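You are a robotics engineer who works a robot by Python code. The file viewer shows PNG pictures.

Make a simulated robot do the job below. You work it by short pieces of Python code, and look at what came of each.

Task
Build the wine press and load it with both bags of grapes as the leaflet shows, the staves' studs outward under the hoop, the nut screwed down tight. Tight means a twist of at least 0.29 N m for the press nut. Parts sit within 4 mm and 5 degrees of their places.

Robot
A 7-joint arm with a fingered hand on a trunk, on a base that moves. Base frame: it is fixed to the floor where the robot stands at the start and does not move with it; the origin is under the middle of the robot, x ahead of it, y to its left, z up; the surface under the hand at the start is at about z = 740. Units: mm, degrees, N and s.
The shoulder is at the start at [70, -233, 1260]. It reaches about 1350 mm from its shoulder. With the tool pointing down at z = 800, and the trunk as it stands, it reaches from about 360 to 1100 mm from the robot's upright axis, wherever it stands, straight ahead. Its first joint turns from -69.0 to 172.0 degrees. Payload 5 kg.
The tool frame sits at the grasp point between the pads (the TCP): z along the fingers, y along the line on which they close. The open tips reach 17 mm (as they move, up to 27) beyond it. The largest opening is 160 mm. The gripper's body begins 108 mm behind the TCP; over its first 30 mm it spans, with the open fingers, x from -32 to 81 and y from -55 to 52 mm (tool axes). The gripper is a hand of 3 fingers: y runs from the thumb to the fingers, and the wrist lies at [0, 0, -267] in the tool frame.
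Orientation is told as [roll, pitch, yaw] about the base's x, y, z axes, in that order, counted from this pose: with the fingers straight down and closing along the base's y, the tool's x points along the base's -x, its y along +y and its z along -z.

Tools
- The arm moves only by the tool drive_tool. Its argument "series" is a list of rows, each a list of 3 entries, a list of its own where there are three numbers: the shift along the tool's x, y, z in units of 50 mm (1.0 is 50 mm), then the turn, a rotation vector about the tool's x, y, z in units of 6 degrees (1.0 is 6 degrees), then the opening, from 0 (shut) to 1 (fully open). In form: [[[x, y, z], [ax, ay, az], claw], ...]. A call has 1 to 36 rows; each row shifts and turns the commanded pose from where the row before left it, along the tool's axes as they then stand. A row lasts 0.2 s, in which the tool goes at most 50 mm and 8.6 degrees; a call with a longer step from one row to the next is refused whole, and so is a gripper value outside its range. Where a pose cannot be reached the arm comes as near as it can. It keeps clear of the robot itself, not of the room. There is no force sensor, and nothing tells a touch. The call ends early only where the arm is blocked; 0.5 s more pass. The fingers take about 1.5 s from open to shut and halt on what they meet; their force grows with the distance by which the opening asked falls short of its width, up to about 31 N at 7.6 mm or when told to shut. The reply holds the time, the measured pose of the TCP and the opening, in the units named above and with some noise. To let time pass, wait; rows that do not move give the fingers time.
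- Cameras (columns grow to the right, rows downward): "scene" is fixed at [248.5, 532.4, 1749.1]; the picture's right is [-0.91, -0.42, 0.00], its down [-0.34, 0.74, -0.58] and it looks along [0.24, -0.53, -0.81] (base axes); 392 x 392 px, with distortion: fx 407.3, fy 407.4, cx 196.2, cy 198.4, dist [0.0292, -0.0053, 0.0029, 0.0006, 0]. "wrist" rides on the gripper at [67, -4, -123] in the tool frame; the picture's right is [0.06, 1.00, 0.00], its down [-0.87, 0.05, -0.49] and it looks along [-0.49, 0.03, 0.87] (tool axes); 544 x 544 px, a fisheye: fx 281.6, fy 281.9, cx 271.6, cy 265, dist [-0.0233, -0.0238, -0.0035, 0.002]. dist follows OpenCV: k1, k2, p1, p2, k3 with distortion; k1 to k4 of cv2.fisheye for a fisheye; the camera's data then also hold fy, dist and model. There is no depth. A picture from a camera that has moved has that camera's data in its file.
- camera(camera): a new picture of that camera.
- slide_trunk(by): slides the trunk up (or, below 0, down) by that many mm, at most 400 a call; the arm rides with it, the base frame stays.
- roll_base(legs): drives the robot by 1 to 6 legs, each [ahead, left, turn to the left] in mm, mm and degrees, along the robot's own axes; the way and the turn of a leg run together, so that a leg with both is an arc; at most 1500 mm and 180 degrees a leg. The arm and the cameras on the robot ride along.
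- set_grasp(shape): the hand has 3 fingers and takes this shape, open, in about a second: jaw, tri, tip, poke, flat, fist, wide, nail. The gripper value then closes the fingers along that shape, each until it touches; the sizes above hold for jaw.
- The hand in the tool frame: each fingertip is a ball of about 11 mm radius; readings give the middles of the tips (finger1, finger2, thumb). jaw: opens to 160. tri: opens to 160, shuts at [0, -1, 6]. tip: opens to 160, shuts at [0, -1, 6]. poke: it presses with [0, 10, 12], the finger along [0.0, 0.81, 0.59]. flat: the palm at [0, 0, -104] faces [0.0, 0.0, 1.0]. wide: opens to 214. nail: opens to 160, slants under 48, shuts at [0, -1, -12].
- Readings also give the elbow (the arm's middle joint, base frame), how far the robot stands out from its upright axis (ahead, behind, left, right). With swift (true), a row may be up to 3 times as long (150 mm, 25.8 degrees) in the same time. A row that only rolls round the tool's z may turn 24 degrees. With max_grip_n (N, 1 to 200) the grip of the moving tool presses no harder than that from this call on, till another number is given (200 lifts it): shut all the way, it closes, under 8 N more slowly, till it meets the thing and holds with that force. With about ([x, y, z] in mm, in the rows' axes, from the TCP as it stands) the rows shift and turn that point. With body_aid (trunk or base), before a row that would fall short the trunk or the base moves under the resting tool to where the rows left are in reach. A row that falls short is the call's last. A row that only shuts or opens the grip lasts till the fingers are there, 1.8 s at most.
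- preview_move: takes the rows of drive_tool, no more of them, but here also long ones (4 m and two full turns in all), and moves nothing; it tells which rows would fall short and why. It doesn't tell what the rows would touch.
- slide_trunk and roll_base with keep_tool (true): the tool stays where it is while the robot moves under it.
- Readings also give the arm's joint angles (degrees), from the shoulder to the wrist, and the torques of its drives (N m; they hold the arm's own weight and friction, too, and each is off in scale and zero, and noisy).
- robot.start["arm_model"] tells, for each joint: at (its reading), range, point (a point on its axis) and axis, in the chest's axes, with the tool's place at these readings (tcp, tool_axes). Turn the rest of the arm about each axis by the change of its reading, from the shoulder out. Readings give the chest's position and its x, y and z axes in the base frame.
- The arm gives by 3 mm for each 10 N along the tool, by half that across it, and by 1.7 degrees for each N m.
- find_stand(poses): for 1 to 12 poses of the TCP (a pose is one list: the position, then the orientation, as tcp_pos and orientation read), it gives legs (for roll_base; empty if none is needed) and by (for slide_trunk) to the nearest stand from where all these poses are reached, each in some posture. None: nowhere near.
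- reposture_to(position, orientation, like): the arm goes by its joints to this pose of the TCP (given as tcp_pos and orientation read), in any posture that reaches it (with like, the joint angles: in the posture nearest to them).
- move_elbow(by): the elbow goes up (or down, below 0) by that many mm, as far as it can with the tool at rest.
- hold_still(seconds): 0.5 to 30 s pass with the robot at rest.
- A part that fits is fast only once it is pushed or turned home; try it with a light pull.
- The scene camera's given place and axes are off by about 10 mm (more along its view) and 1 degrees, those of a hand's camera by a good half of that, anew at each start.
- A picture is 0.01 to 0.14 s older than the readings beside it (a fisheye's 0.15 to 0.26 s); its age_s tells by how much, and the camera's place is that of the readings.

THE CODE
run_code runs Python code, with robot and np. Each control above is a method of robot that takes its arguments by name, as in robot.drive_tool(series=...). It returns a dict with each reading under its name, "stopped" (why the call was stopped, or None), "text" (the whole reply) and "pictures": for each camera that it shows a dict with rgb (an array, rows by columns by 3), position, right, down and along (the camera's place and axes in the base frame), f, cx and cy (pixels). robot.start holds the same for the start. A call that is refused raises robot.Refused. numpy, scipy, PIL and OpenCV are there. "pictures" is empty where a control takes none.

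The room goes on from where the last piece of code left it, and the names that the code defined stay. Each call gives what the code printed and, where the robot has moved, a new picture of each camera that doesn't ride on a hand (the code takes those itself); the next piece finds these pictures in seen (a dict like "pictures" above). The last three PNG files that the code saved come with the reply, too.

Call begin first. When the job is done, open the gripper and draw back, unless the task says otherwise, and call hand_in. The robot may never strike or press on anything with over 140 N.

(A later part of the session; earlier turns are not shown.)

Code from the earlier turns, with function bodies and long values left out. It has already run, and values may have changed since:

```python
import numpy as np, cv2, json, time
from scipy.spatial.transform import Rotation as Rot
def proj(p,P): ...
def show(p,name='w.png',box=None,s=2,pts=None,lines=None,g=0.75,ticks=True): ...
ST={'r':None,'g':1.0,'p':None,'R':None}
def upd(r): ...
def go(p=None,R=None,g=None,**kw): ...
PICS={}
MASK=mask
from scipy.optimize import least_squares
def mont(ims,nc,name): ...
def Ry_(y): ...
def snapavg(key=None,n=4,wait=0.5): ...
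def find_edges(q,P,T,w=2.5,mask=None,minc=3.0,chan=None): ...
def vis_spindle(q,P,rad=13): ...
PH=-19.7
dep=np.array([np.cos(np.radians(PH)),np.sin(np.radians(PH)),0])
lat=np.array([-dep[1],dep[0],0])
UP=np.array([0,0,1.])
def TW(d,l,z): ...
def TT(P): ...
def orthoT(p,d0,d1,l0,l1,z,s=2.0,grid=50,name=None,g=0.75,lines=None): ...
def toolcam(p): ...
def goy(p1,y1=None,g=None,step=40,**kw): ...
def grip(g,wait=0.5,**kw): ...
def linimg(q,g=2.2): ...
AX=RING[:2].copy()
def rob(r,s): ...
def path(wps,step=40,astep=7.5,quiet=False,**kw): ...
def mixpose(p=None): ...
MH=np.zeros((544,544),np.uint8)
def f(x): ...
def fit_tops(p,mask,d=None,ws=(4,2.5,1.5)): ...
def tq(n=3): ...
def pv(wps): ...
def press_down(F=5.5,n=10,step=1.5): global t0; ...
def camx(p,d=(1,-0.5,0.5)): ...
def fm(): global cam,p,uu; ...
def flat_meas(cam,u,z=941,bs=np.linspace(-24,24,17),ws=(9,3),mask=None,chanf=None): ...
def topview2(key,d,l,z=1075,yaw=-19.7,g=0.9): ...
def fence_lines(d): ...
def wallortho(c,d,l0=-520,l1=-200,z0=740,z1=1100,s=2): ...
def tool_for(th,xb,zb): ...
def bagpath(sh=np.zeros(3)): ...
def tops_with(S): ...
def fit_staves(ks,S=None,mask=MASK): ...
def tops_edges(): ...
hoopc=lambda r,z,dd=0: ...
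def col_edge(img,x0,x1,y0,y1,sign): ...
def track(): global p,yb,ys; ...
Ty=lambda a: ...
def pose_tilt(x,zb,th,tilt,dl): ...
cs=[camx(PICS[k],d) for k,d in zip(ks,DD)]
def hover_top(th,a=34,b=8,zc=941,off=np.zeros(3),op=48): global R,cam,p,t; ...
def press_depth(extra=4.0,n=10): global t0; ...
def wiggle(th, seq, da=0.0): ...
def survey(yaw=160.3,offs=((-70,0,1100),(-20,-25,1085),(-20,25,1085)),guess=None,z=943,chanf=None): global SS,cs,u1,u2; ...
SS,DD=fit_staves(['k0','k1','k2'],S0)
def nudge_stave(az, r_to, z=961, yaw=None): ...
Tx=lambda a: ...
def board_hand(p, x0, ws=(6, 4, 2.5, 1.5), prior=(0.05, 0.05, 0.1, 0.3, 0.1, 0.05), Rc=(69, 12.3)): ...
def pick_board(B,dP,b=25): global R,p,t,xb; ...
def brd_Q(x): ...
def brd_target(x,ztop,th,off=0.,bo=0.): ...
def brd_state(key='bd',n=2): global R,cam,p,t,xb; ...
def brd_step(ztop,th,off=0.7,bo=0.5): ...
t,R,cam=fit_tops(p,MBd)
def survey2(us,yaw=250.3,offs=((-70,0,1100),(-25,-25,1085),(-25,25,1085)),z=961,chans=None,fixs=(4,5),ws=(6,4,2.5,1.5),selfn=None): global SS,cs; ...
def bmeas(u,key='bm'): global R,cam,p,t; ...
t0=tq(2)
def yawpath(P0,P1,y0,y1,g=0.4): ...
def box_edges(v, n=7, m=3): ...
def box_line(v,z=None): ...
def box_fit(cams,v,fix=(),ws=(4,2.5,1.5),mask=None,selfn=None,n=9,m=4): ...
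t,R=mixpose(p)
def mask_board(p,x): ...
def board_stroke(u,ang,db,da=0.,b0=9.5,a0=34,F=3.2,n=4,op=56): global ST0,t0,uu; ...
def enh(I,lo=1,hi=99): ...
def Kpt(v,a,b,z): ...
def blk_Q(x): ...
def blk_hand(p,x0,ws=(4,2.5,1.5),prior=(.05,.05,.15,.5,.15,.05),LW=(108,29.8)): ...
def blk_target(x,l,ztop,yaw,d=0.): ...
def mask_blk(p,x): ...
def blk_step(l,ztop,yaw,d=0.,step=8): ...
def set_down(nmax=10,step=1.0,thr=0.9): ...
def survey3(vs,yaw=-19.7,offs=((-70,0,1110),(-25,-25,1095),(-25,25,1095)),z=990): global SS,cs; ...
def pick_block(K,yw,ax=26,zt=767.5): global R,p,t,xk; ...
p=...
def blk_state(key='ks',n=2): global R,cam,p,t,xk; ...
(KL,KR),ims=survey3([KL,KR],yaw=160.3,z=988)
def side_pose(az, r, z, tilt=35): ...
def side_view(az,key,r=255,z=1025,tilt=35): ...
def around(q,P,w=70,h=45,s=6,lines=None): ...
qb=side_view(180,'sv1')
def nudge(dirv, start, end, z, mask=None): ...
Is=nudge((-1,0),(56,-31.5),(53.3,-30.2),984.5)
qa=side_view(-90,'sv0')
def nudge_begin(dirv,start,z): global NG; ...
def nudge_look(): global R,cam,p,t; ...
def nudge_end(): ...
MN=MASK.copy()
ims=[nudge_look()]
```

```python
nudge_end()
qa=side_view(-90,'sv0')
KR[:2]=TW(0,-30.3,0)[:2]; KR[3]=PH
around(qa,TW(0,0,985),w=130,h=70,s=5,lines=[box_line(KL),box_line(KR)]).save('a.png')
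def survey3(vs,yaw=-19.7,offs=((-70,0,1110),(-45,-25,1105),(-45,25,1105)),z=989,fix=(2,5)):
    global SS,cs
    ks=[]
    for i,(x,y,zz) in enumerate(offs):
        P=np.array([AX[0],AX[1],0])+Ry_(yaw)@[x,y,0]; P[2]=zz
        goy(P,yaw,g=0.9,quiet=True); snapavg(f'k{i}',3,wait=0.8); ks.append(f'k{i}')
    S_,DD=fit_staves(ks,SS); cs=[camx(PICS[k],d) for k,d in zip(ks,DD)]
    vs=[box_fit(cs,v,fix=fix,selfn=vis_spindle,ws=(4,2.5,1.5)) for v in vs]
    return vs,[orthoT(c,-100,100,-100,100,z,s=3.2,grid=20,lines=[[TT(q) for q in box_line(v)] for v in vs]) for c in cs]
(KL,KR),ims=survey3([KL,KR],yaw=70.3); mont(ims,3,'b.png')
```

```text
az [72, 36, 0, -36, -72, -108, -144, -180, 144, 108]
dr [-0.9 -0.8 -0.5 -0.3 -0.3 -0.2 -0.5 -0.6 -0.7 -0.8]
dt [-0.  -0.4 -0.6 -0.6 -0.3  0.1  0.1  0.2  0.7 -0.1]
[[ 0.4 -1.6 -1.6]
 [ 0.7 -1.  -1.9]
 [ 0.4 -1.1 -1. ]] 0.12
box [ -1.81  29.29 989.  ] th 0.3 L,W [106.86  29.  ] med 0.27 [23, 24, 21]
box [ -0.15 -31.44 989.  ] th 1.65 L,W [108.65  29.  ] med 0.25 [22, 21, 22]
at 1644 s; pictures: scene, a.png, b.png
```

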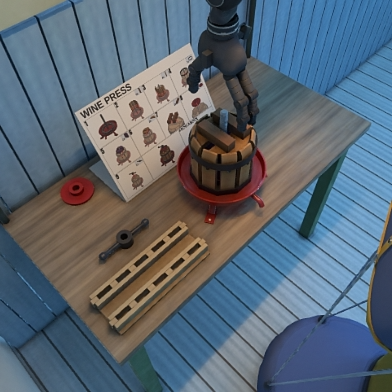

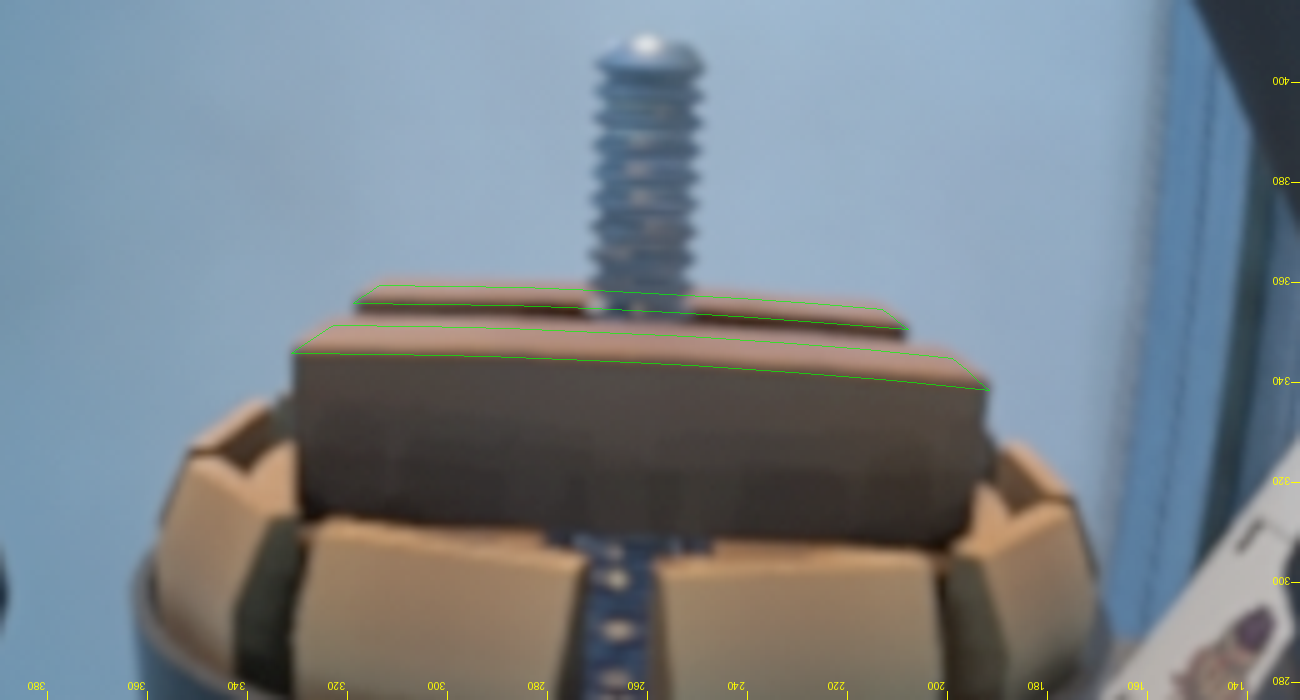

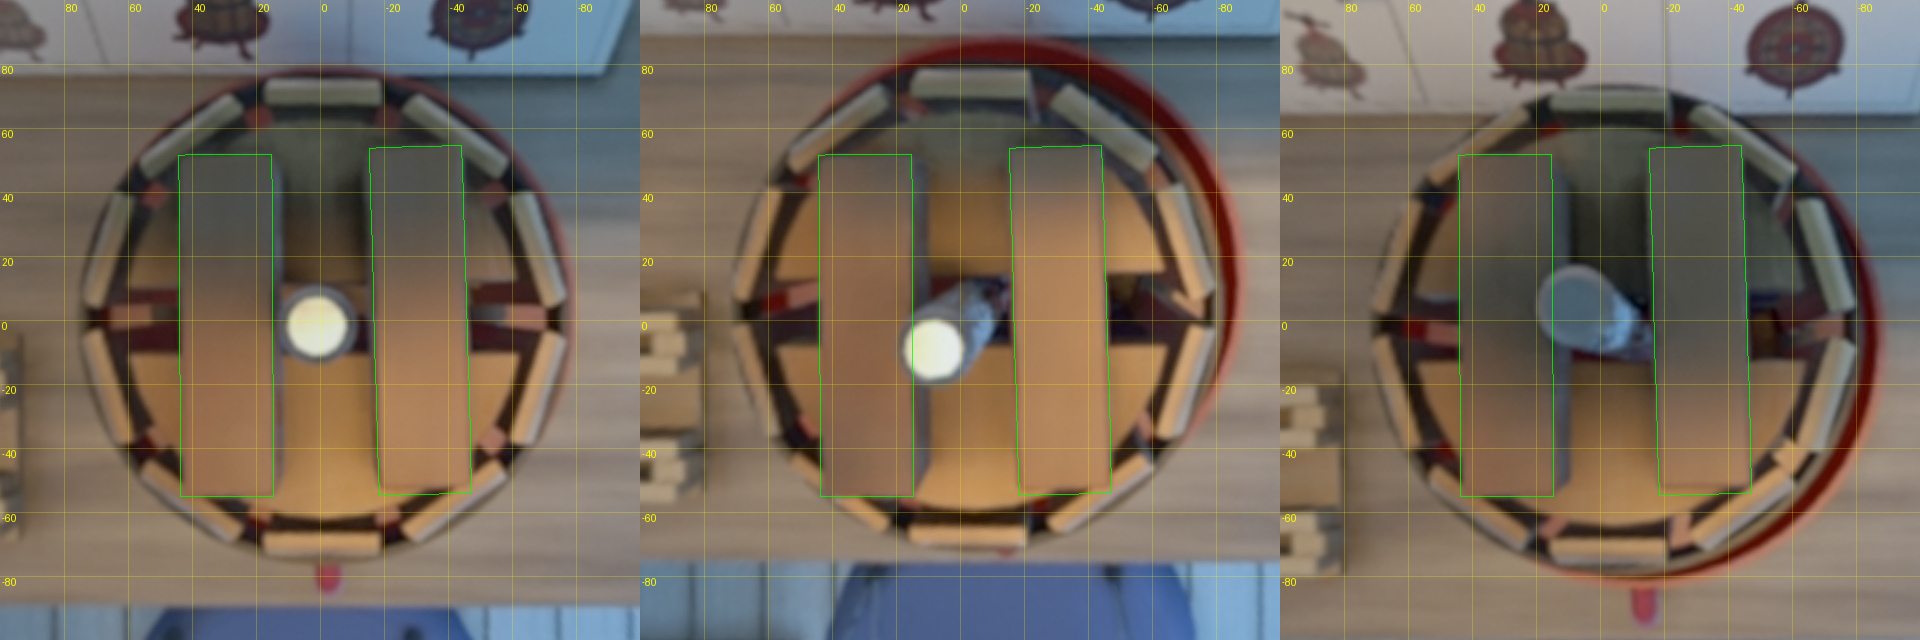

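```python
KLF=KL.copy(); KRF=KR.copy()
ok=nudge_begin((1,0),(-56.5,28.5),983.5)
if ok:
    ims=[nudge_look()]
    for i in range(5):
        go(ST['p']+dep*0.9+lat*0.5,quiet=True); ims.append(nudge_look())
        if TT(t+R@NG['f1']+NG['e']*11)[0]>-53.4: break
    mont(ims,3,'a.png')
    nudge_end()
    (KL,KR),ims=survey3([KL,KR],yaw=70.3); mont(ims[:2],2,'b.png')
```

```text
open 7.9 [[14.9, 13.4, 6.7], [-15.8, 14.1, 6.3], [0.8, -16.0, 5.1]] None
tops d [ 0.62 -1.17 -1.87] 53 0.15
tops d [ 1.15 -1.28 -0.04] 38 0.15
tops d [ 1.62 -1.7  -0.18] 37 0.1
tip surface [-55.96  28.83 982.98]
tops d [ 1.02 -1.33  0.17] 37 0.15
tip surface [-55.31  28.97 983.76]
tops d [ 1.3  -2.05 -0.14] 38 0.13
tip surface [-54.28  28.89 983.49]
tops d [ 0.91 -1.29 -0.43] 37 0.16
tip surface [-52.98  29.65 983.12]
az [72, 36, 0, -36, -72, -108, -144, -180, 144, 108]
dr [-0.8 -0.6 -0.5 -0.3 -0.4 -0.3 -0.5 -0.7 -0.6 -0.9]
dt [-0.1 -0.2 -0.3 -0.5 -0.1  0.2  0.1  0.2  0.5 -0.1]
[[ 0.7 -1.5 -1.7]
 [ 0.2 -1.2 -1.8]
 [ 0.7 -0.5 -1.5]] 0.13
box [ -1.04  29.59 989.  ] th -0.27 L,W [108.69  29.  ] med 0.26 [20, 21, 18]
box [  0.11 -31.1  989.  ] th 1.5 L,W [108.49  29.  ] med 0.34 [22, 22, 22]
at 1664 s; pictures: scene, a.png, b.png
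```

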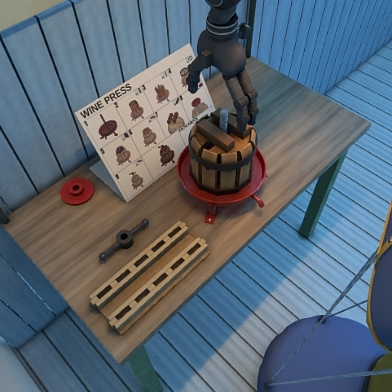

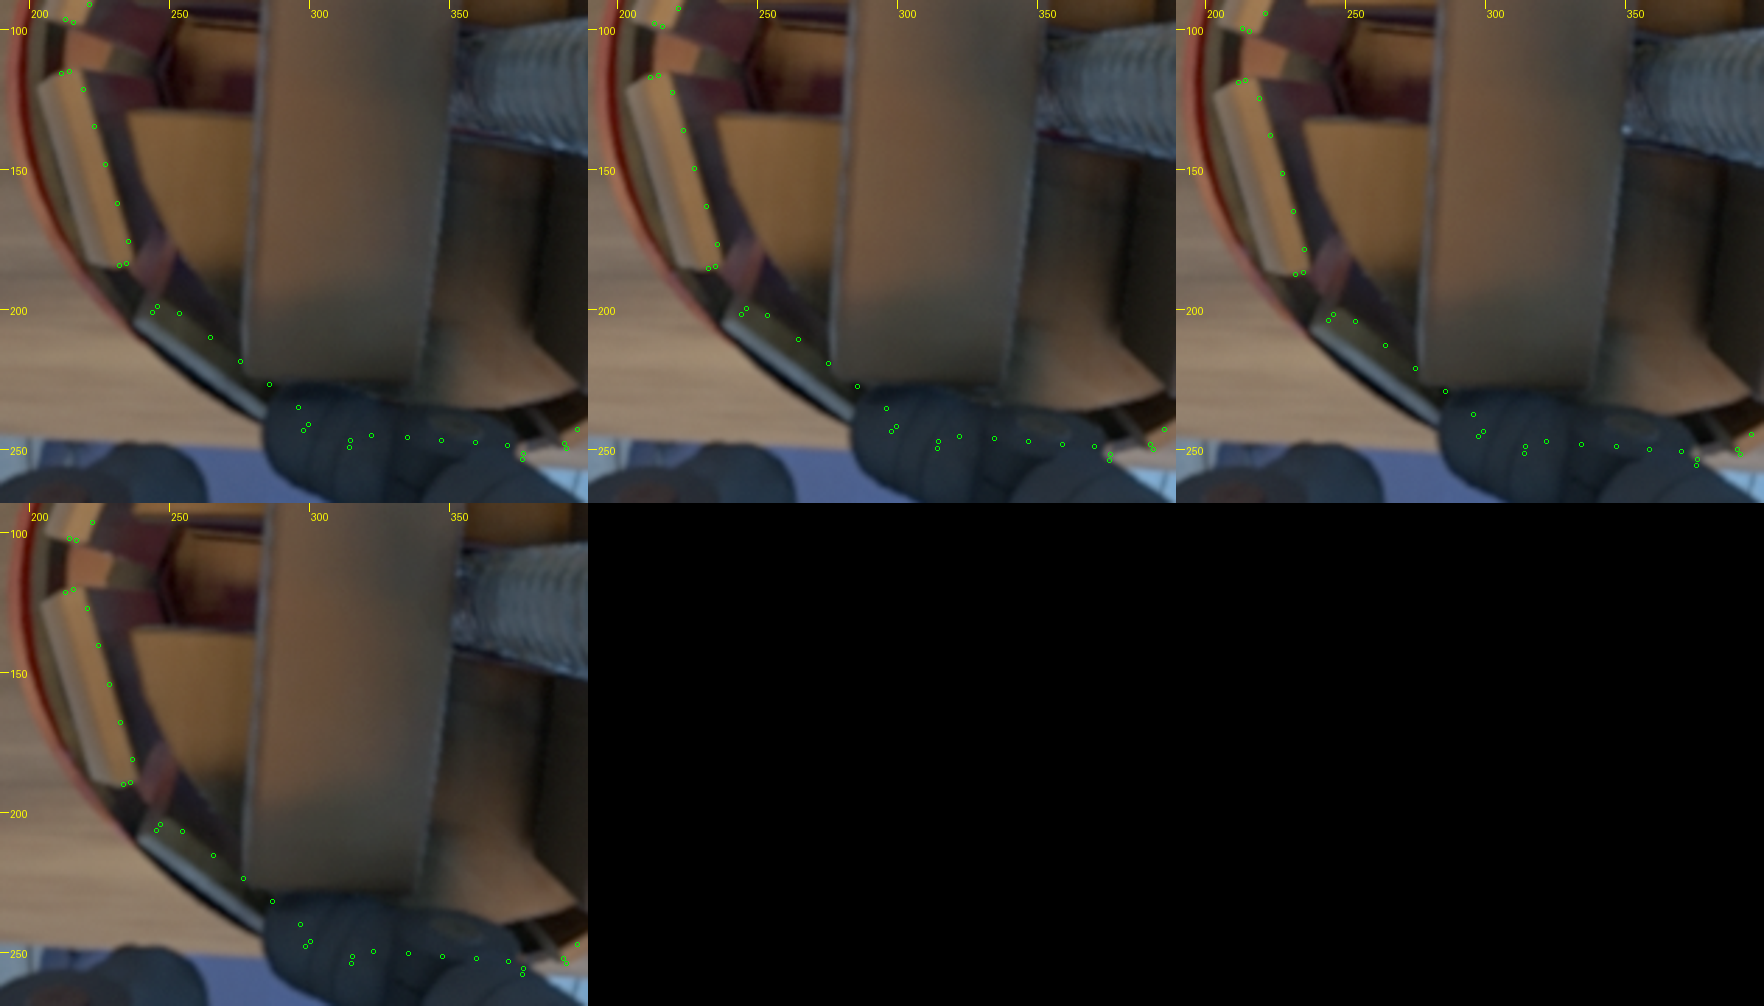

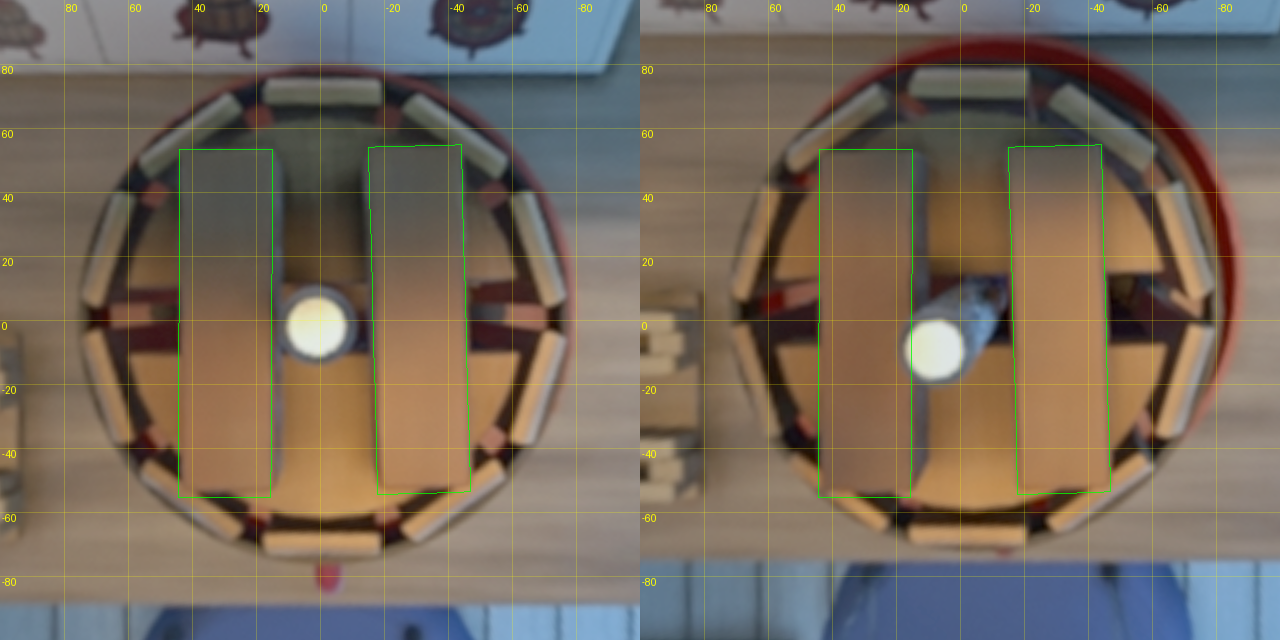

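```python
KLF=KL.copy(); KRF=KR.copy()
goy(TW(30,250,1110),30,quiet=True); goy(TW(150,380,1000),-19.7,quiet=True)
V=[(255,335,900,-19.7),(280,370,850,-19.7),(200,340,830,-19.7)]
print(pv([(TW(d,l,z),Ry_(y),0.6) for d,l,z,y in V]))
for i,(d,l,z,y) in enumerate(V):
    goy(TW(d,l,z),y,g=0.6); snapavg(f'P{i}',3,wait=0.8)
cp=[camx(PICS[f'P{i}'],(0,0,0)) for i in range(3)]
mont([enh(around(q,TW(285,330,755),w=85,h=85,s=3.6),0.2,99.8) for q in cp],3,'a.png')
```

```text
every row is in reach
at [888.4  38.6 900.6] err [ 3.28 -0.15  0.6 ] aerr [-0.16 -0.15 -0.  ] open 95.1 q [94.7, 7.9, -119.0, 63.4, -66.2, 16.0, 76.9]
at [923.6  60.9 850.8] err [ 3.14 -2.38  0.8 ] aerr [-0.13 -0.06 -0.1 ] open 96.0 q [89.9, 1.2, -121.4, 49.2, -65.2, 19.4, 71.6]
at [840.3  60.4 830.3] err [ 5.27 -1.6   0.3 ] aerr [ 0.03 -0.22 -0.1 ] open 96.0 q [90.4, 8.4, -118.9, 68.6, -62.8, 10.0, 81.8]
at 1675 s; pictures: scene, a.png
```

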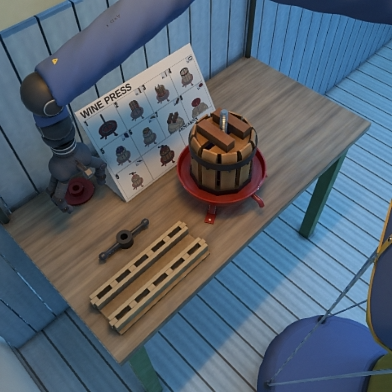

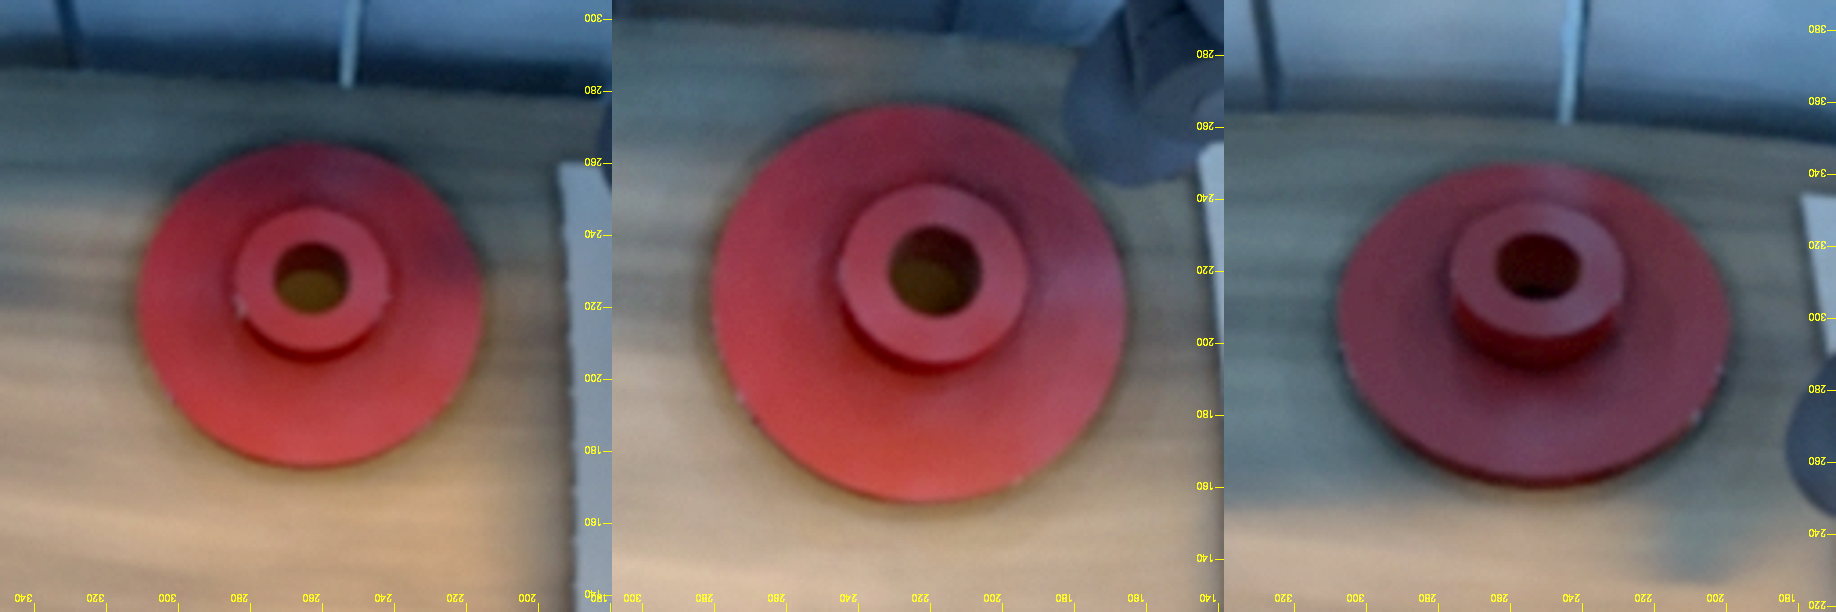

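```python
AN=np.radians(np.arange(0,360,10)); CU=np.c_[np.cos(AN),np.sin(AN),0*AN]; CT=np.c_[-np.sin(AN),np.cos(AN),0*AN]
def circ_fit(keys,c,rz,groups,ws=(5,3,2,1.5),mask=MASK,sel=None,thr=4):
    # c: centre xy; rz: list of (r,z); groups: index of the z parameter each circle shares
    c=np.array(c[:2],float); rs=np.array([a for a,b in rz],float); zs=np.array([rz[groups.index(g)][1] for g in sorted(set(groups))],float); D=np.zeros((len(keys),3)); n=len(rs); m=len(zs)
    def pts(c,rs,zs): return np.concatenate([CU*r+[c[0],c[1],zs[g]] for r,g in zip(rs,groups)])
    T=np.tile(CT,(n,1))
    for w in ws:
        E=[]
        for k,d in zip(keys,D):
            q=camx(PICS[k],d); P=pts(c,rs,zs); e,nn,ok,g=find_edges(q,P,T,w,mask,thr,chan=linimg(q))
            if sel is not None: ok&=sel(q,P)
            E.append((e,nn,ok))
        x0=np.r_[c,rs,zs,D.ravel()]
        def f(x):
            P=pts(x[:2],x[2:2+n],x[2+n:2+n+m]); Dd=x[2+n+m:].reshape(-1,3)
            return np.r_[np.concatenate([rob(np.sum((proj(camx(PICS[k],Dd[i]),P)-E[i][0])*E[i][1],1)[E[i][2]],.5) for i,k in enumerate(keys)]),Dd.ravel()*0.8,(x-x0)[:2+n+m]*0.01]
        s=least_squares(f,x0); x=s.x; c=x[:2]; rs=x[2:2+n]; zs=x[2+n:2+n+m]; D=x[2+n+m:].reshape(-1,3)
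    print('centre',c,TT([c[0],c[1],0])[:2],'r',rs,'z',zs,'med',np.median(np.abs(s.fun)).round(2),[int(e[2].sum()) for e in E]); print(D.round(1))
    return c,rs,zs,[camx(PICS[k],d) for k,d in zip(keys,D)],[np.r_[CU,CU[:1]]*r+[c[0],c[1],zs[g]] for r,g in zip(rs,groups)]
c0=TW(285,330,0)
cpl,rs,zs,cq,Ls=circ_fit(['P0','P1','P2'],c0,[(50,748),(21,765),(10.3,765)],[0,1,1])
Lb=[np.r_[CU,CU[:1]]*rs[2]+[cpl[0],cpl[1],740]]
mont([enh(around(q,[cpl[0],cpl[1],755],w=85,h=85,s=3.6,lines=Ls+Lb),0.2,99.8) for q in cq],3,'a.png')
```

```text
centre [914.54  19.89] [289.05 327.16] r [49.41 20.66 11.12] z [750.15 764.18] med 0.13 [106, 107, 84]
[[-0.4 -0.1 -0.1]
 [ 0.3  0.6 -0. ]
 [ 0.1 -0.5  0.2]]
at 1675 s; pictures: a.png
```

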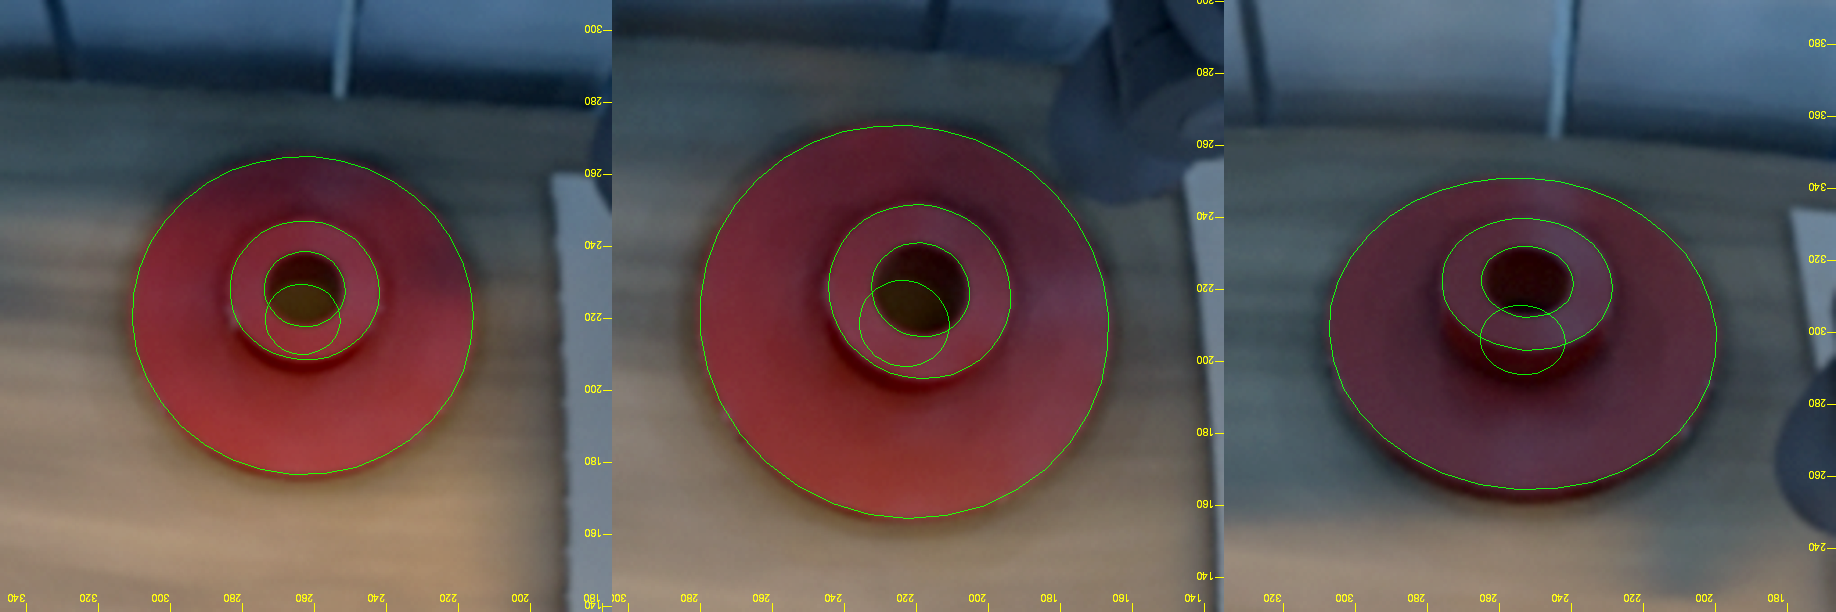

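```python
PL_R=(49.4,20.66,11.1); PL_H=14.0
yw=-70.; Pc=np.array([cpl[0],cpl[1],0.]); Rg=Ry_(yw)@Tx(-1.0)
Pg=Pc+UP*767-Ry_(yw)@[0,1.5,0]
print(pv([(TW(230,350,900),Ry_(yw),.33),(Pg+UP*60,Rg,.33),(Pg,Rg,.33),(Pg+UP*30,Rg,.33),(TW(200,370,850),Rg,.33)]))
goy(TW(230,350,900),yw,g=52/160,quiet=True); grip(52/160)
go(Pg+UP*45,Rg,step=20)
def plate_hand(p,x0,ws=(5,3,2,1.5),prior=(.03,.03,.05,.1,.1),mask=None):
    # x: centre of the boss top in the tool frame, tilt about x and y
    q=toolcam(p); L=linimg(p); x=np.array(x0,float); x0=x.copy()
    P0=np.r_[CU*PL_R[0]+[0,0,PL_H],CU*PL_R[1],CU*PL_R[2]]; T0=np.tile(CT,(3,1))
    def PT(y): Q=Rot.from_rotvec([y[3],y[4],0],degrees=True).as_matrix(); return y[:3]+P0@Q.T,T0@Q.T
    for w in ws:
        P,T=PT(x); e,n,ok,g=find_edges(q,P,T,w,MH if mask is None else mask,4,chan=L)
        s=least_squares(lambda y:np.r_[rob(np.sum((proj(q,PT(y)[0])-e)*n,1)[ok],.5),(y-x0)*prior],x); x=s.x
    print('plate',x,'n',ok.reshape(3,-1).sum(1),'med',np.median(np.abs(s.fun)).round(2))
    return x,show(q,None,box=(160,160,390,380),s=2.8,pts=PT(x)[0][ok],g=0.6)
MH=np.ones_like(MASK)
cv2.fillPoly(MH,[np.array([(60,300),(150,250),(190,240),(222,248),(232,275),(215,330),(190,500),(60,500)])],0)
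cv2.fillPoly(MH,[np.array([(320,222),(400,230),(500,300),(500,500),(330,500),(303,305),(310,260)])],0)
p=snapavg('pa',3); t,R=mixpose(p); dP=t-ST['p']
xe=np.r_[R.T@(Pc+UP*764.2-t),1,0]; print('expected',xe)
xp,I=plate_hand(p,xe); I.save('a.png')
```

```text
every row is in reach
open 52.1 [[14.7, 35.6, 5.8], [-15.4, 37.8, 5.9], [-0.3, -39.0, 5.1]] None
at [917.3  18.8 814.3] err [ 4.17 -0.58  2.3 ] aerr [-0.12 -0.26  0.1 ] open 52.2 q [86.8, 7.0, -115.5, 53.0, -65.8, 11.5, 119.0]
expected [ 3.56 -2.81 48.22  1.    0.  ]
plate [ 3.6  -1.76 49.33  1.37  0.14] n [24 36 36] med 0.11
at 1680 s; pictures: scene, a.png
```

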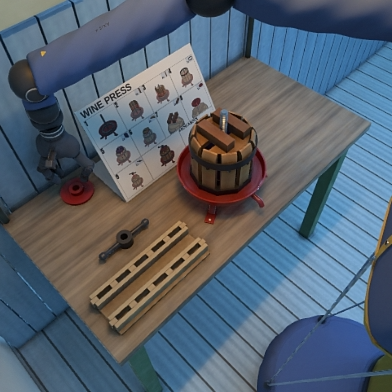

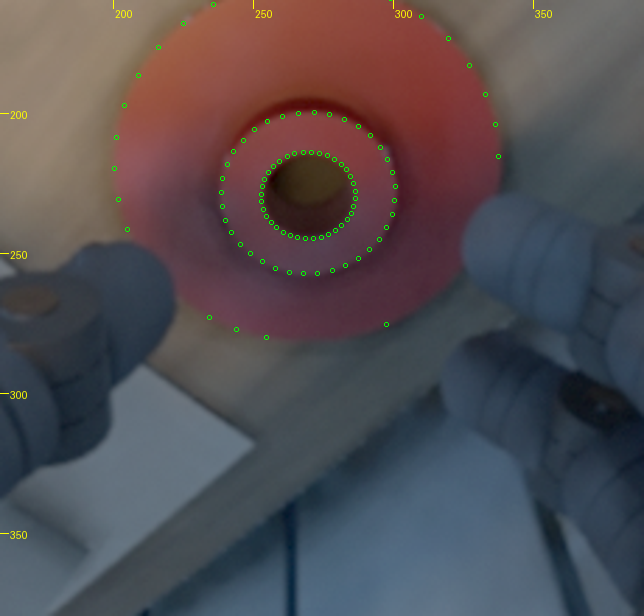

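```python
go(ST['p']+ST['R']@[xp[0]-0.5,xp[1]-1.2,0],quiet=True)
go(ST['p']-UP*(xp[2]-7.5),step=10,quiet=True)
p=snapavg('pb',2); xp,I0=plate_hand(p,[0.5,1.2,7.5,1.2,0])
set_down(8,step=1.0,thr=1.2)
p=snapavg('pb',2); xp,I=plate_hand(p,xp); print(mixpose(p)[0],ST['r']['fingertips'])
mont([I0,I],2,'a.png')
```

```text
plate [-1.4   2.15  5.95  1.23  0.16] n [15 23 34] med 0.11
down 5.0 [-2.15  0.38 -2.63  0.26 -0.04 -0.16 -0.08]
plate [0.29 2.16 2.65 0.68 0.06] n [14 23 36] med 0.11
[912.74  18.53 766.94] [[14.7, 35.6, 5.8], [-15.4, 37.8, 5.9], [-0.3, -39.0, 5.1]]
at 1689 s; pictures: scene, a.png
```

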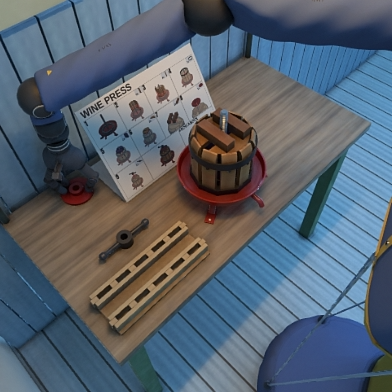

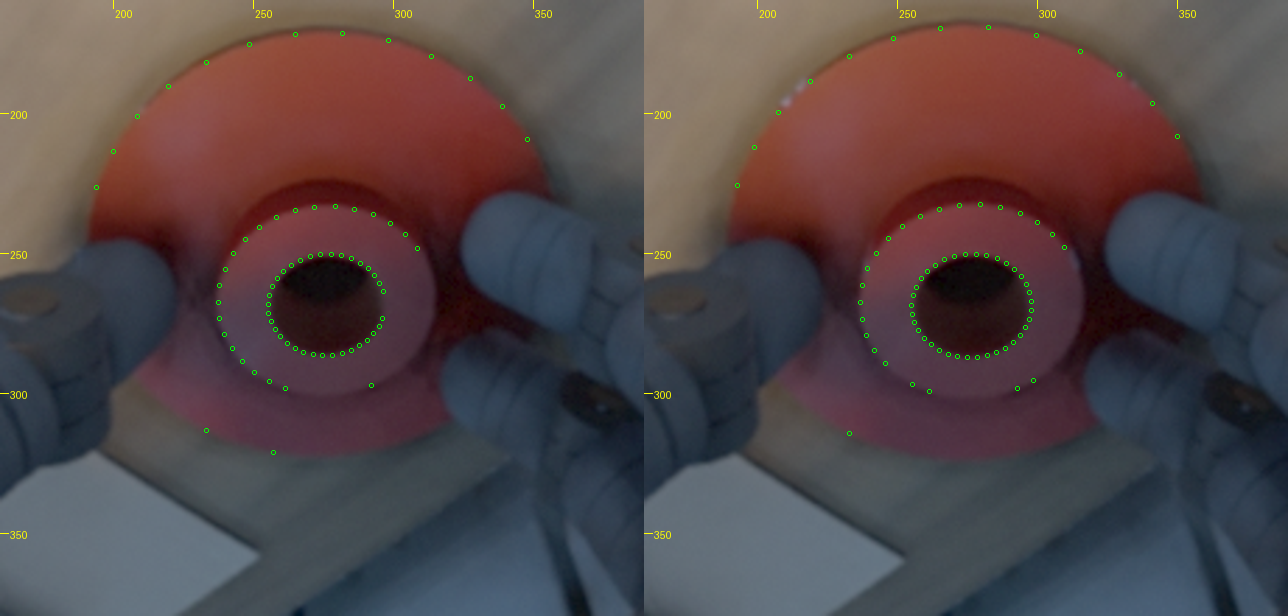

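```python
grip(42/160); grip(31/160)
MH=np.ones_like(MASK)
cv2.fillPoly(MH,[np.array([(60,300),(160,250),(205,240),(236,248),(241,275),(225,330),(190,500),(60,500)])],0)
cv2.fillPoly(MH,[np.array([(308,222),(400,230),(500,300),(500,500),(330,500),(298,305),(303,260)])],0)
p=snapavg('pc',2); xp,I0=plate_hand(p,xp); ta=tq(2)
go(ST['p']+UP*14,step=2,quiet=True)
p=snapavg('pd',2); xp,I1=plate_hand(p,xp); print(ST['r']['opening'],ST['r']['fingertips'],(tq(2)-t0).round(2))
p=snapavg('pd',2,wait=2); xp,I2=plate_hand(p,xp); print(ST['r']['opening'],ST['r']['fingertips'])
mont([I0,I1,I2],3,'a.png')
```

```text
open 45.0 [[15.2, 32.1, 6.3], [-15.1, 32.4, 5.3], [-0.1, -35.3, 4.6]] None
open 34.1 [[14.6, 25.9, 5.6], [-14.8, 26.3, 6.0], [-0.3, -26.1, 3.5]] None
plate [0.56 2.78 1.22 1.24 0.11] n [14 11 27] med 0.13
plate [ 0.6   2.03 14.84  1.15  0.1 ] n [17 13 26] med 0.1
31.6 [[15.3, 25.6, 5.7], [-14.8, 26.3, 6.0], [-0.2, -26.2, 5.2]] [15.46  1.37 -2.12 -4.99 -0.02 -0.04  0.02]
plate [ 0.53  2.05 14.83  1.21  0.12] n [17 12 26] med 0.11
31.6 [[15.3, 25.6, 5.7], [-14.8, 26.3, 6.0], [-0.2, -26.2, 5.2]]
at 1699 s; pictures: scene, a.png
```

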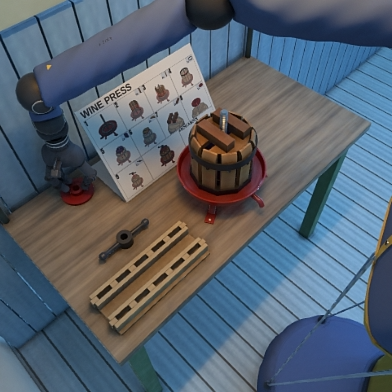

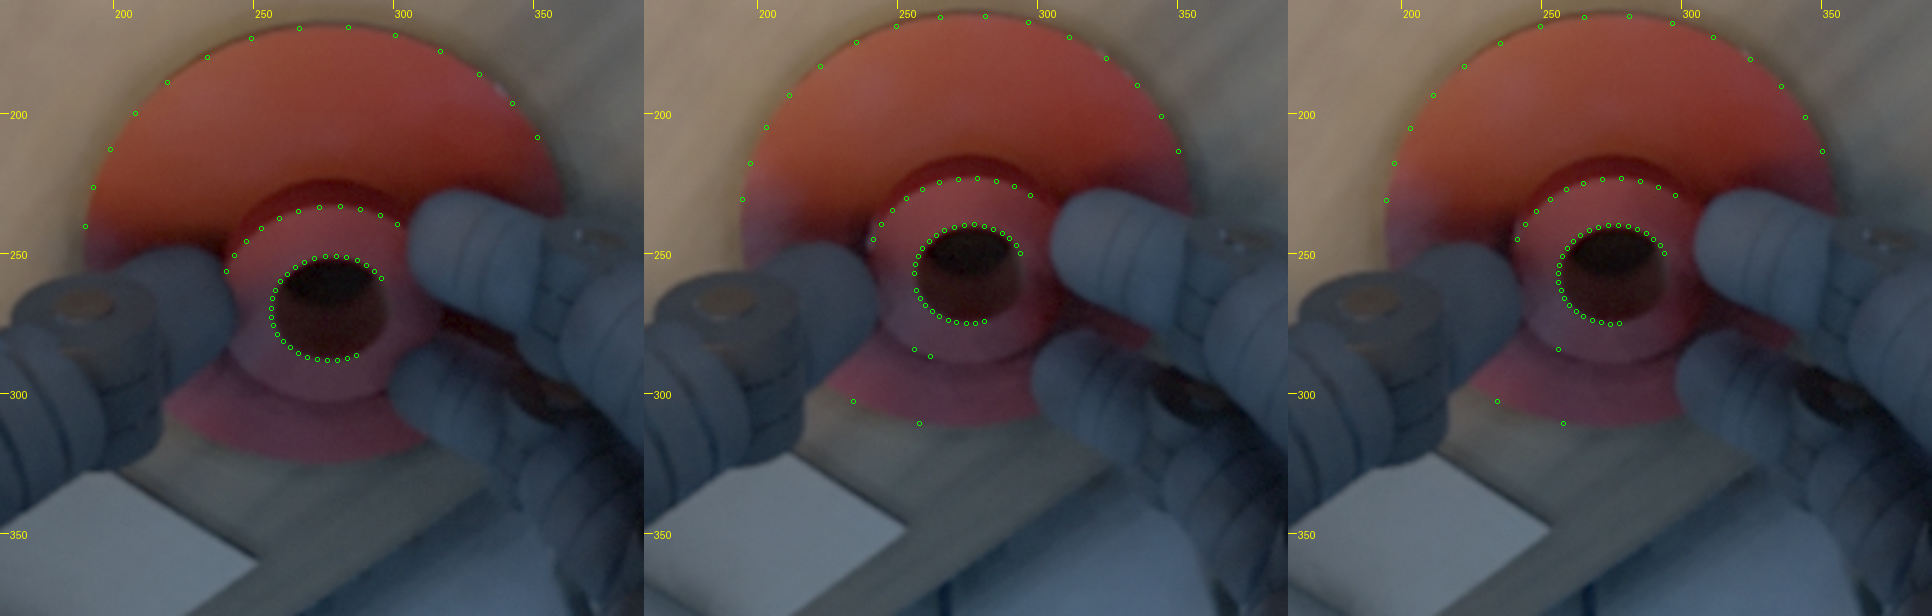

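```python
grip(50/160)
go(ST['p']+UP*50,step=15,quiet=True); goy(TW(150,400,860),-70,quiet=True)
r=upd(robot.set_grasp(shape='nail')); ST['g']=1.0; print(r['opening'],r['fingertips'],r['tcp_pos'])
ims=[]
for gg in (70,55,48,41,30):
    grip(gg/160,wait=0.7); p=snapavg(f'nl{gg}',2); ims.append(show(p,None,box=(120,160,440,400),s=2.0,g=0.55))
mont(ims,3,'a.png')
```

```text
open 50.6 [[14.8, 35.5, 6.0], [-16.0, 35.9, 6.0], [0.3, -37.0, 5.1]] None
160.0 [[14.9, 89.6, 6.9], [-15.3, 88.9, 7.5], [0.1, -88.6, 6.3]] [812.0, 134.4, 860.0]
open 70.5 [[15.3, 45.1, 5.0], [-14.5, 45.8, 5.0], [0.3, -47.0, 4.1]] None
open 55.0 [[14.8, 38.0, -5.6], [-14.4, 38.1, -5.5], [0.5, -39.2, -8.3]] None
open 48.3 [[14.6, 33.7, -11.8], [-14.9, 33.2, -12.5], [0.0, -36.7, -12.9]] None
open 39.8 [[15.5, 29.3, -12.4], [-15.2, 31.0, -11.9], [-0.4, -32.3, -13.3]] None
open 29.2 [[14.9, 24.0, -12.1], [-15.0, 24.8, -11.8], [-0.3, -27.0, -13.3]] None
at 1716 s; pictures: scene, a.png
```

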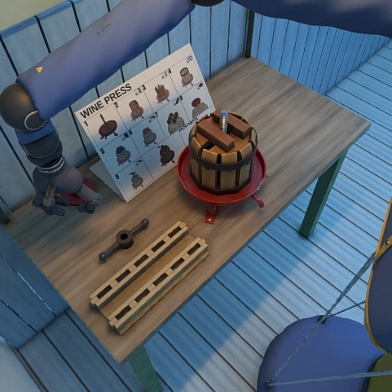

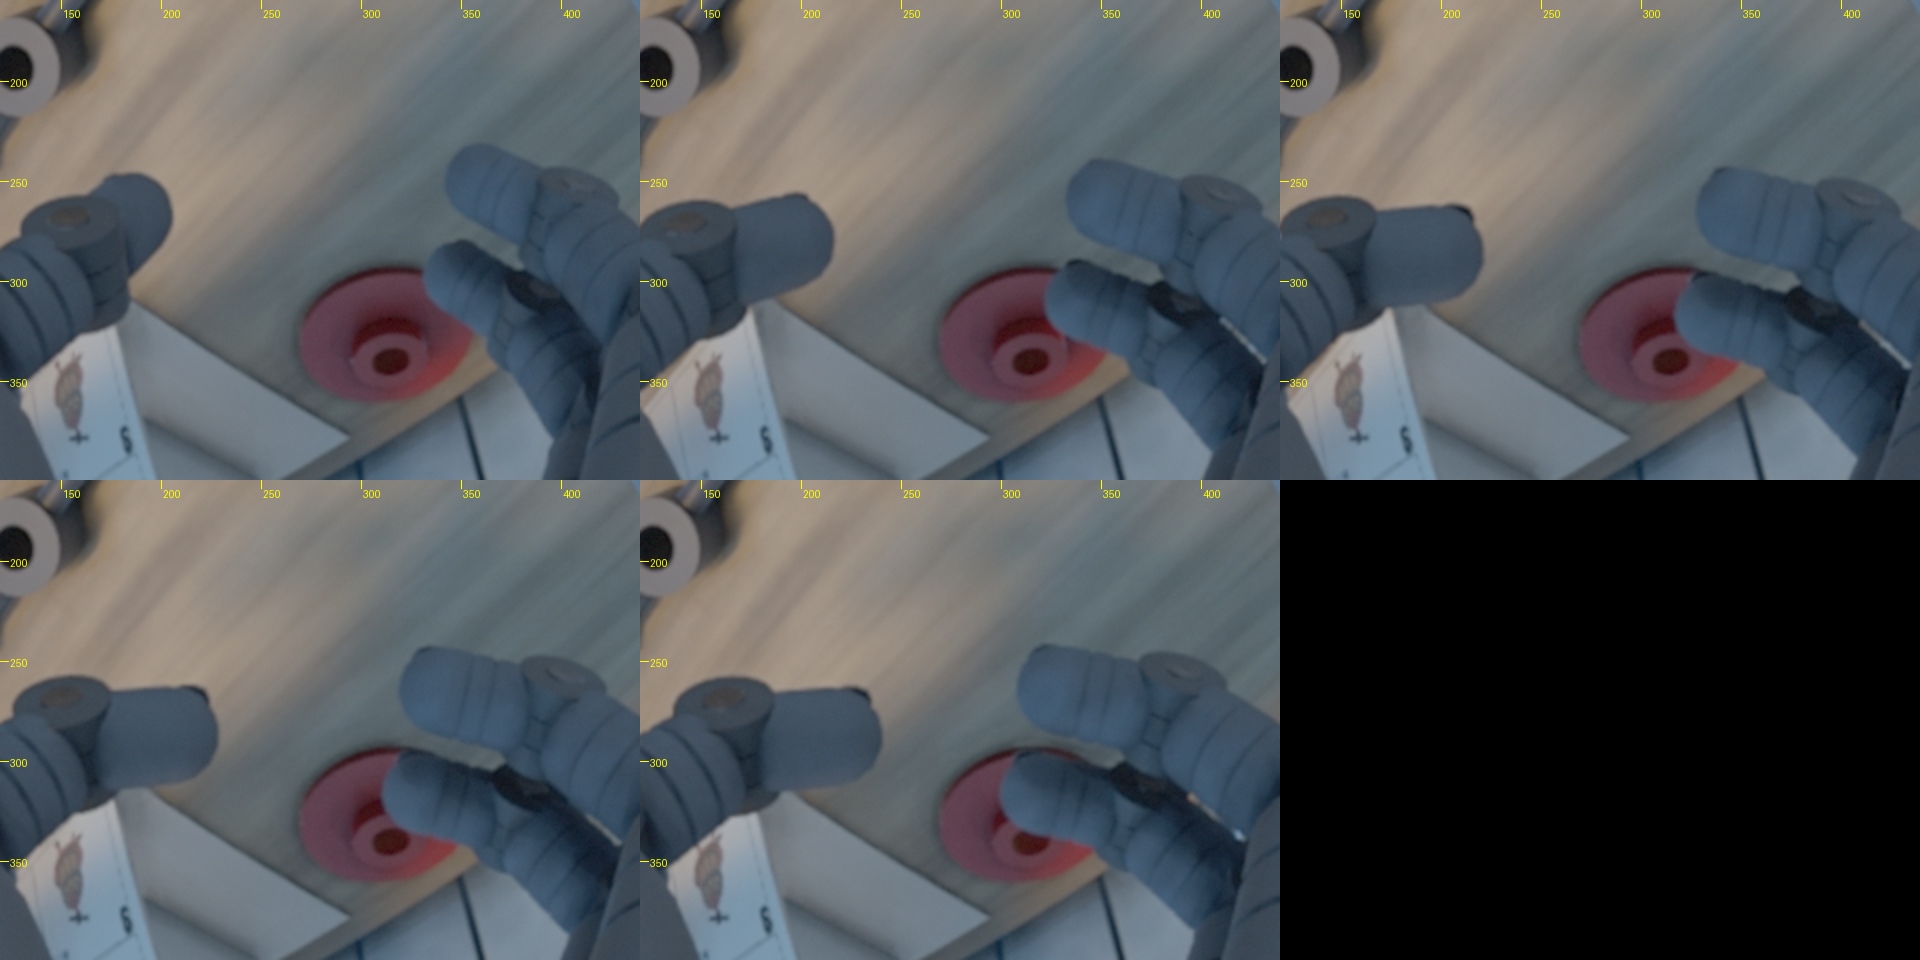

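```python
r=upd(robot.set_grasp(shape='jaw')); ST['g']=1.0; grip(52/160)
go(TW(230,350,880),Ry_(-70),quiet=True); go(Pg+UP*45-dP,Rg,step=20,quiet=True)
MH0=np.ones_like(MASK)
cv2.fillPoly(MH0,[np.array([(60,300),(150,250),(190,240),(222,248),(232,275),(215,330),(190,500),(60,500)])],0)
cv2.fillPoly(MH0,[np.array([(320,222),(400,230),(500,300),(500,500),(330,500),(303,305),(310,260)])],0)
p=snapavg('pa',2); xp,I=plate_hand(p,[0,0,46,1.2,0],mask=MH0,ws=(8,5,3,2,1.5))
go(ST['p']+ST['R']@[xp[0]-0.5,xp[1]-1.5,0],quiet=True); go(ST['p']-UP*(xp[2]-7.5),step=10,quiet=True)
set_down(8,step=1.0,thr=0.8)
p=snapavg('pb',2); xp,I0=plate_hand(p,[0.5,1.5,3,1,0],mask=MH0); ta=tq(1)
for gg in (38,32,27,22):
    grip(gg/160); print((np.array(ST['r']['joint torques'])-ta).round(2))
p=snapavg('pc',2); xp,I1=plate_hand(p,xp)
go(ST['p']+UP*12,step=2,quiet=True)
p=snapavg('pd',2); xp,I2=plate_hand(p,xp); print(ST['r']['opening'],ST['r']['fingertips'],(tq(2)-ta).round(2))
mont([I0,I1,I2],3,'a.png')
```

```text
open 51.2 [[15.1, 36.2, 5.8], [-14.8, 36.1, 6.3], [0.5, -37.8, 4.8]] None
plate [ 1.72  1.53 47.53  1.04 -0.13] n [22 36 36] med 0.13
down 6.0 [-2.12 -0.02 -2.18 -0.16 -0.17 -0.11 -0.07]
plate [-1.    1.8   2.41  1.02  0.2 ] n [14 26 36] med 0.13
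open 37.4 [[14.3, 29.3, 7.1], [-15.3, 30.3, 6.4], [-0.4, -32.3, 4.7]] None
[-0.66 -0.38 -0.31  0.   -0.14  0.06  0.01]
open 30.9 [[14.0, 24.0, 7.1], [-14.8, 27.3, 7.4], [-0.2, -28.3, 5.1]] None
[ 0.01 -0.83 -0.16 -0.41  0.15  0.07 -0.04]
open 30.5 [[14.8, 24.4, 5.5], [-15.2, 25.7, 5.3], [0.3, -26.0, 3.5]] None
[ 0.61 -0.63  0.49 -0.75  0.25  0.02 -0.07]
open 30.5 [[15.2, 22.5, 5.9], [-15.2, 25.7, 5.3], [0.3, -25.0, 4.1]] None
[ 1.51  0.31  0.89 -0.47  0.5  -0.13 -0.04]
plate [-2.01  2.42  1.74  1.19  0.13] n [14  9 25] med 0.09
plate [-2.02  2.4   1.92  1.67 -0.07] n [15  9 24] med 0.1
30.2 [[15.2, 22.5, 5.9], [-15.2, 25.7, 5.3], [0.3, -25.0, 4.1]] [ 4.2  -0.69  3.84 -0.62  0.28  0.07  0.01]
at 1742 s; pictures: scene, a.png
```

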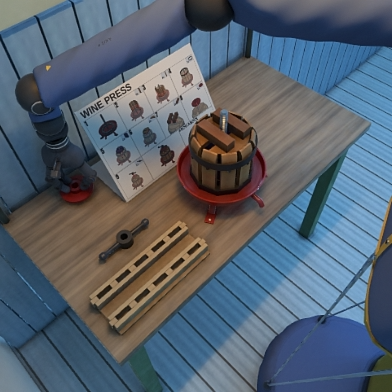

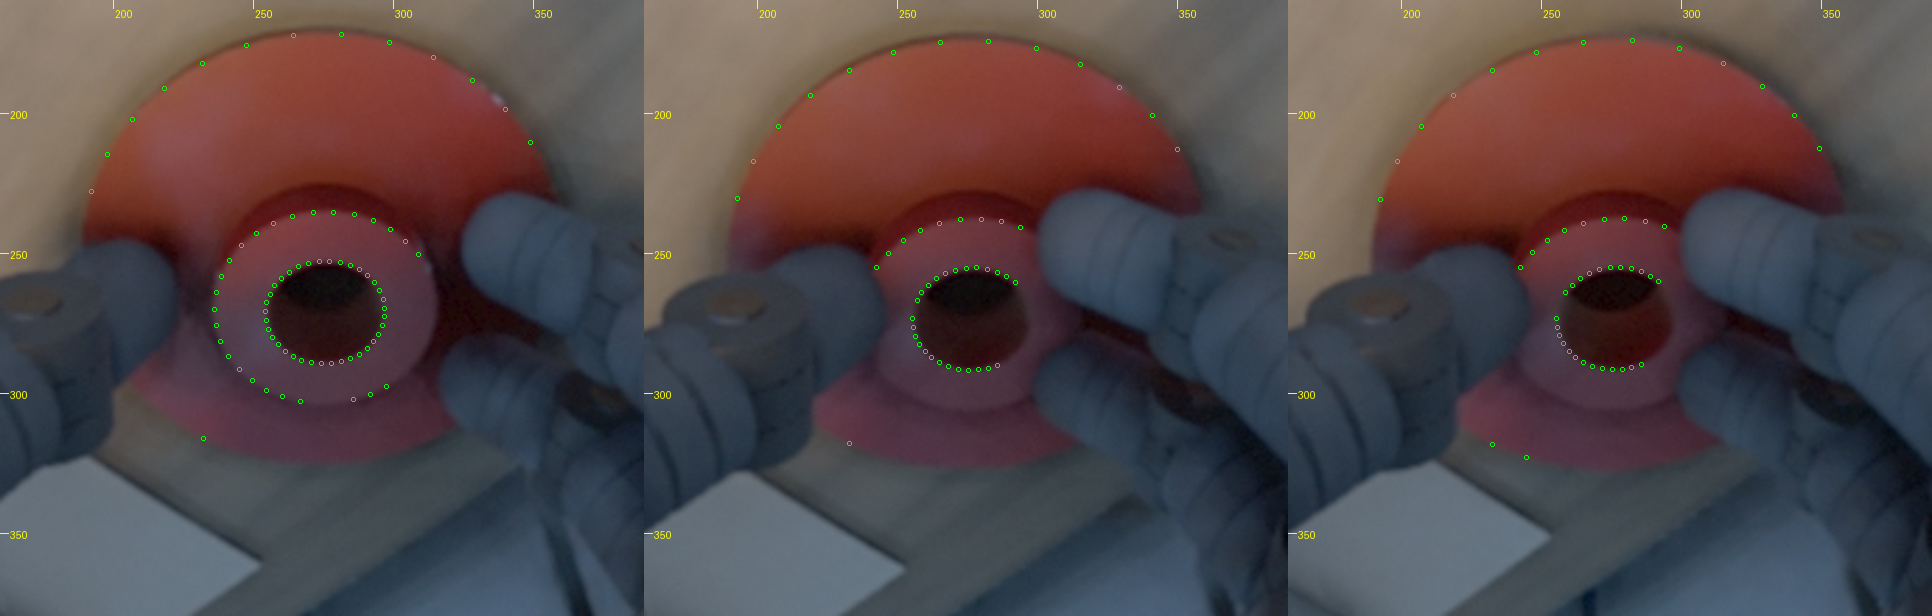

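```python
g=ST['g']; z=ST['p'][2]+6
path([(TW(250,350,z),Rg,g,10),(TW(170,380,z),Rg,g,14)],quiet=True)
p=snapavg('pd',2); xp,I0=plate_hand(p,xp); print(ST['r']['opening'])
P0=ST['p'].copy()
for i in range(2):
    path([(P0+UP*25,Rg,g,15),(P0+UP*25+lat*30,Ry_(-45)@Tx(-1),g,15),(P0,Rg,g,15)],quiet=True,astep=5)
    p=snapavg('pd',2); xp,I1=plate_hand(p,xp); print(ST['r']['opening'],ST['r']['fingertips'])
mont([I0,I1],2,'a.png')
```

```text
plate [-2.01  2.52  1.95  1.79 -0.07] n [18 11 28] med 0.11
30.2
plate [-2.    2.48  1.83  1.91  0.24] n [18 12 28] med 0.14
29.9 [[15.2, 22.5, 5.9], [-15.2, 25.7, 5.3], [0.3, -25.0, 4.1]]
plate [-2.1   2.46  2.    1.8   0.02] n [18 10 26] med 0.14
29.9 [[15.2, 22.5, 5.9], [-15.2, 25.7, 5.3], [0.3, -25.0, 4.1]]
at 1752 s; pictures: scene, a.png
```

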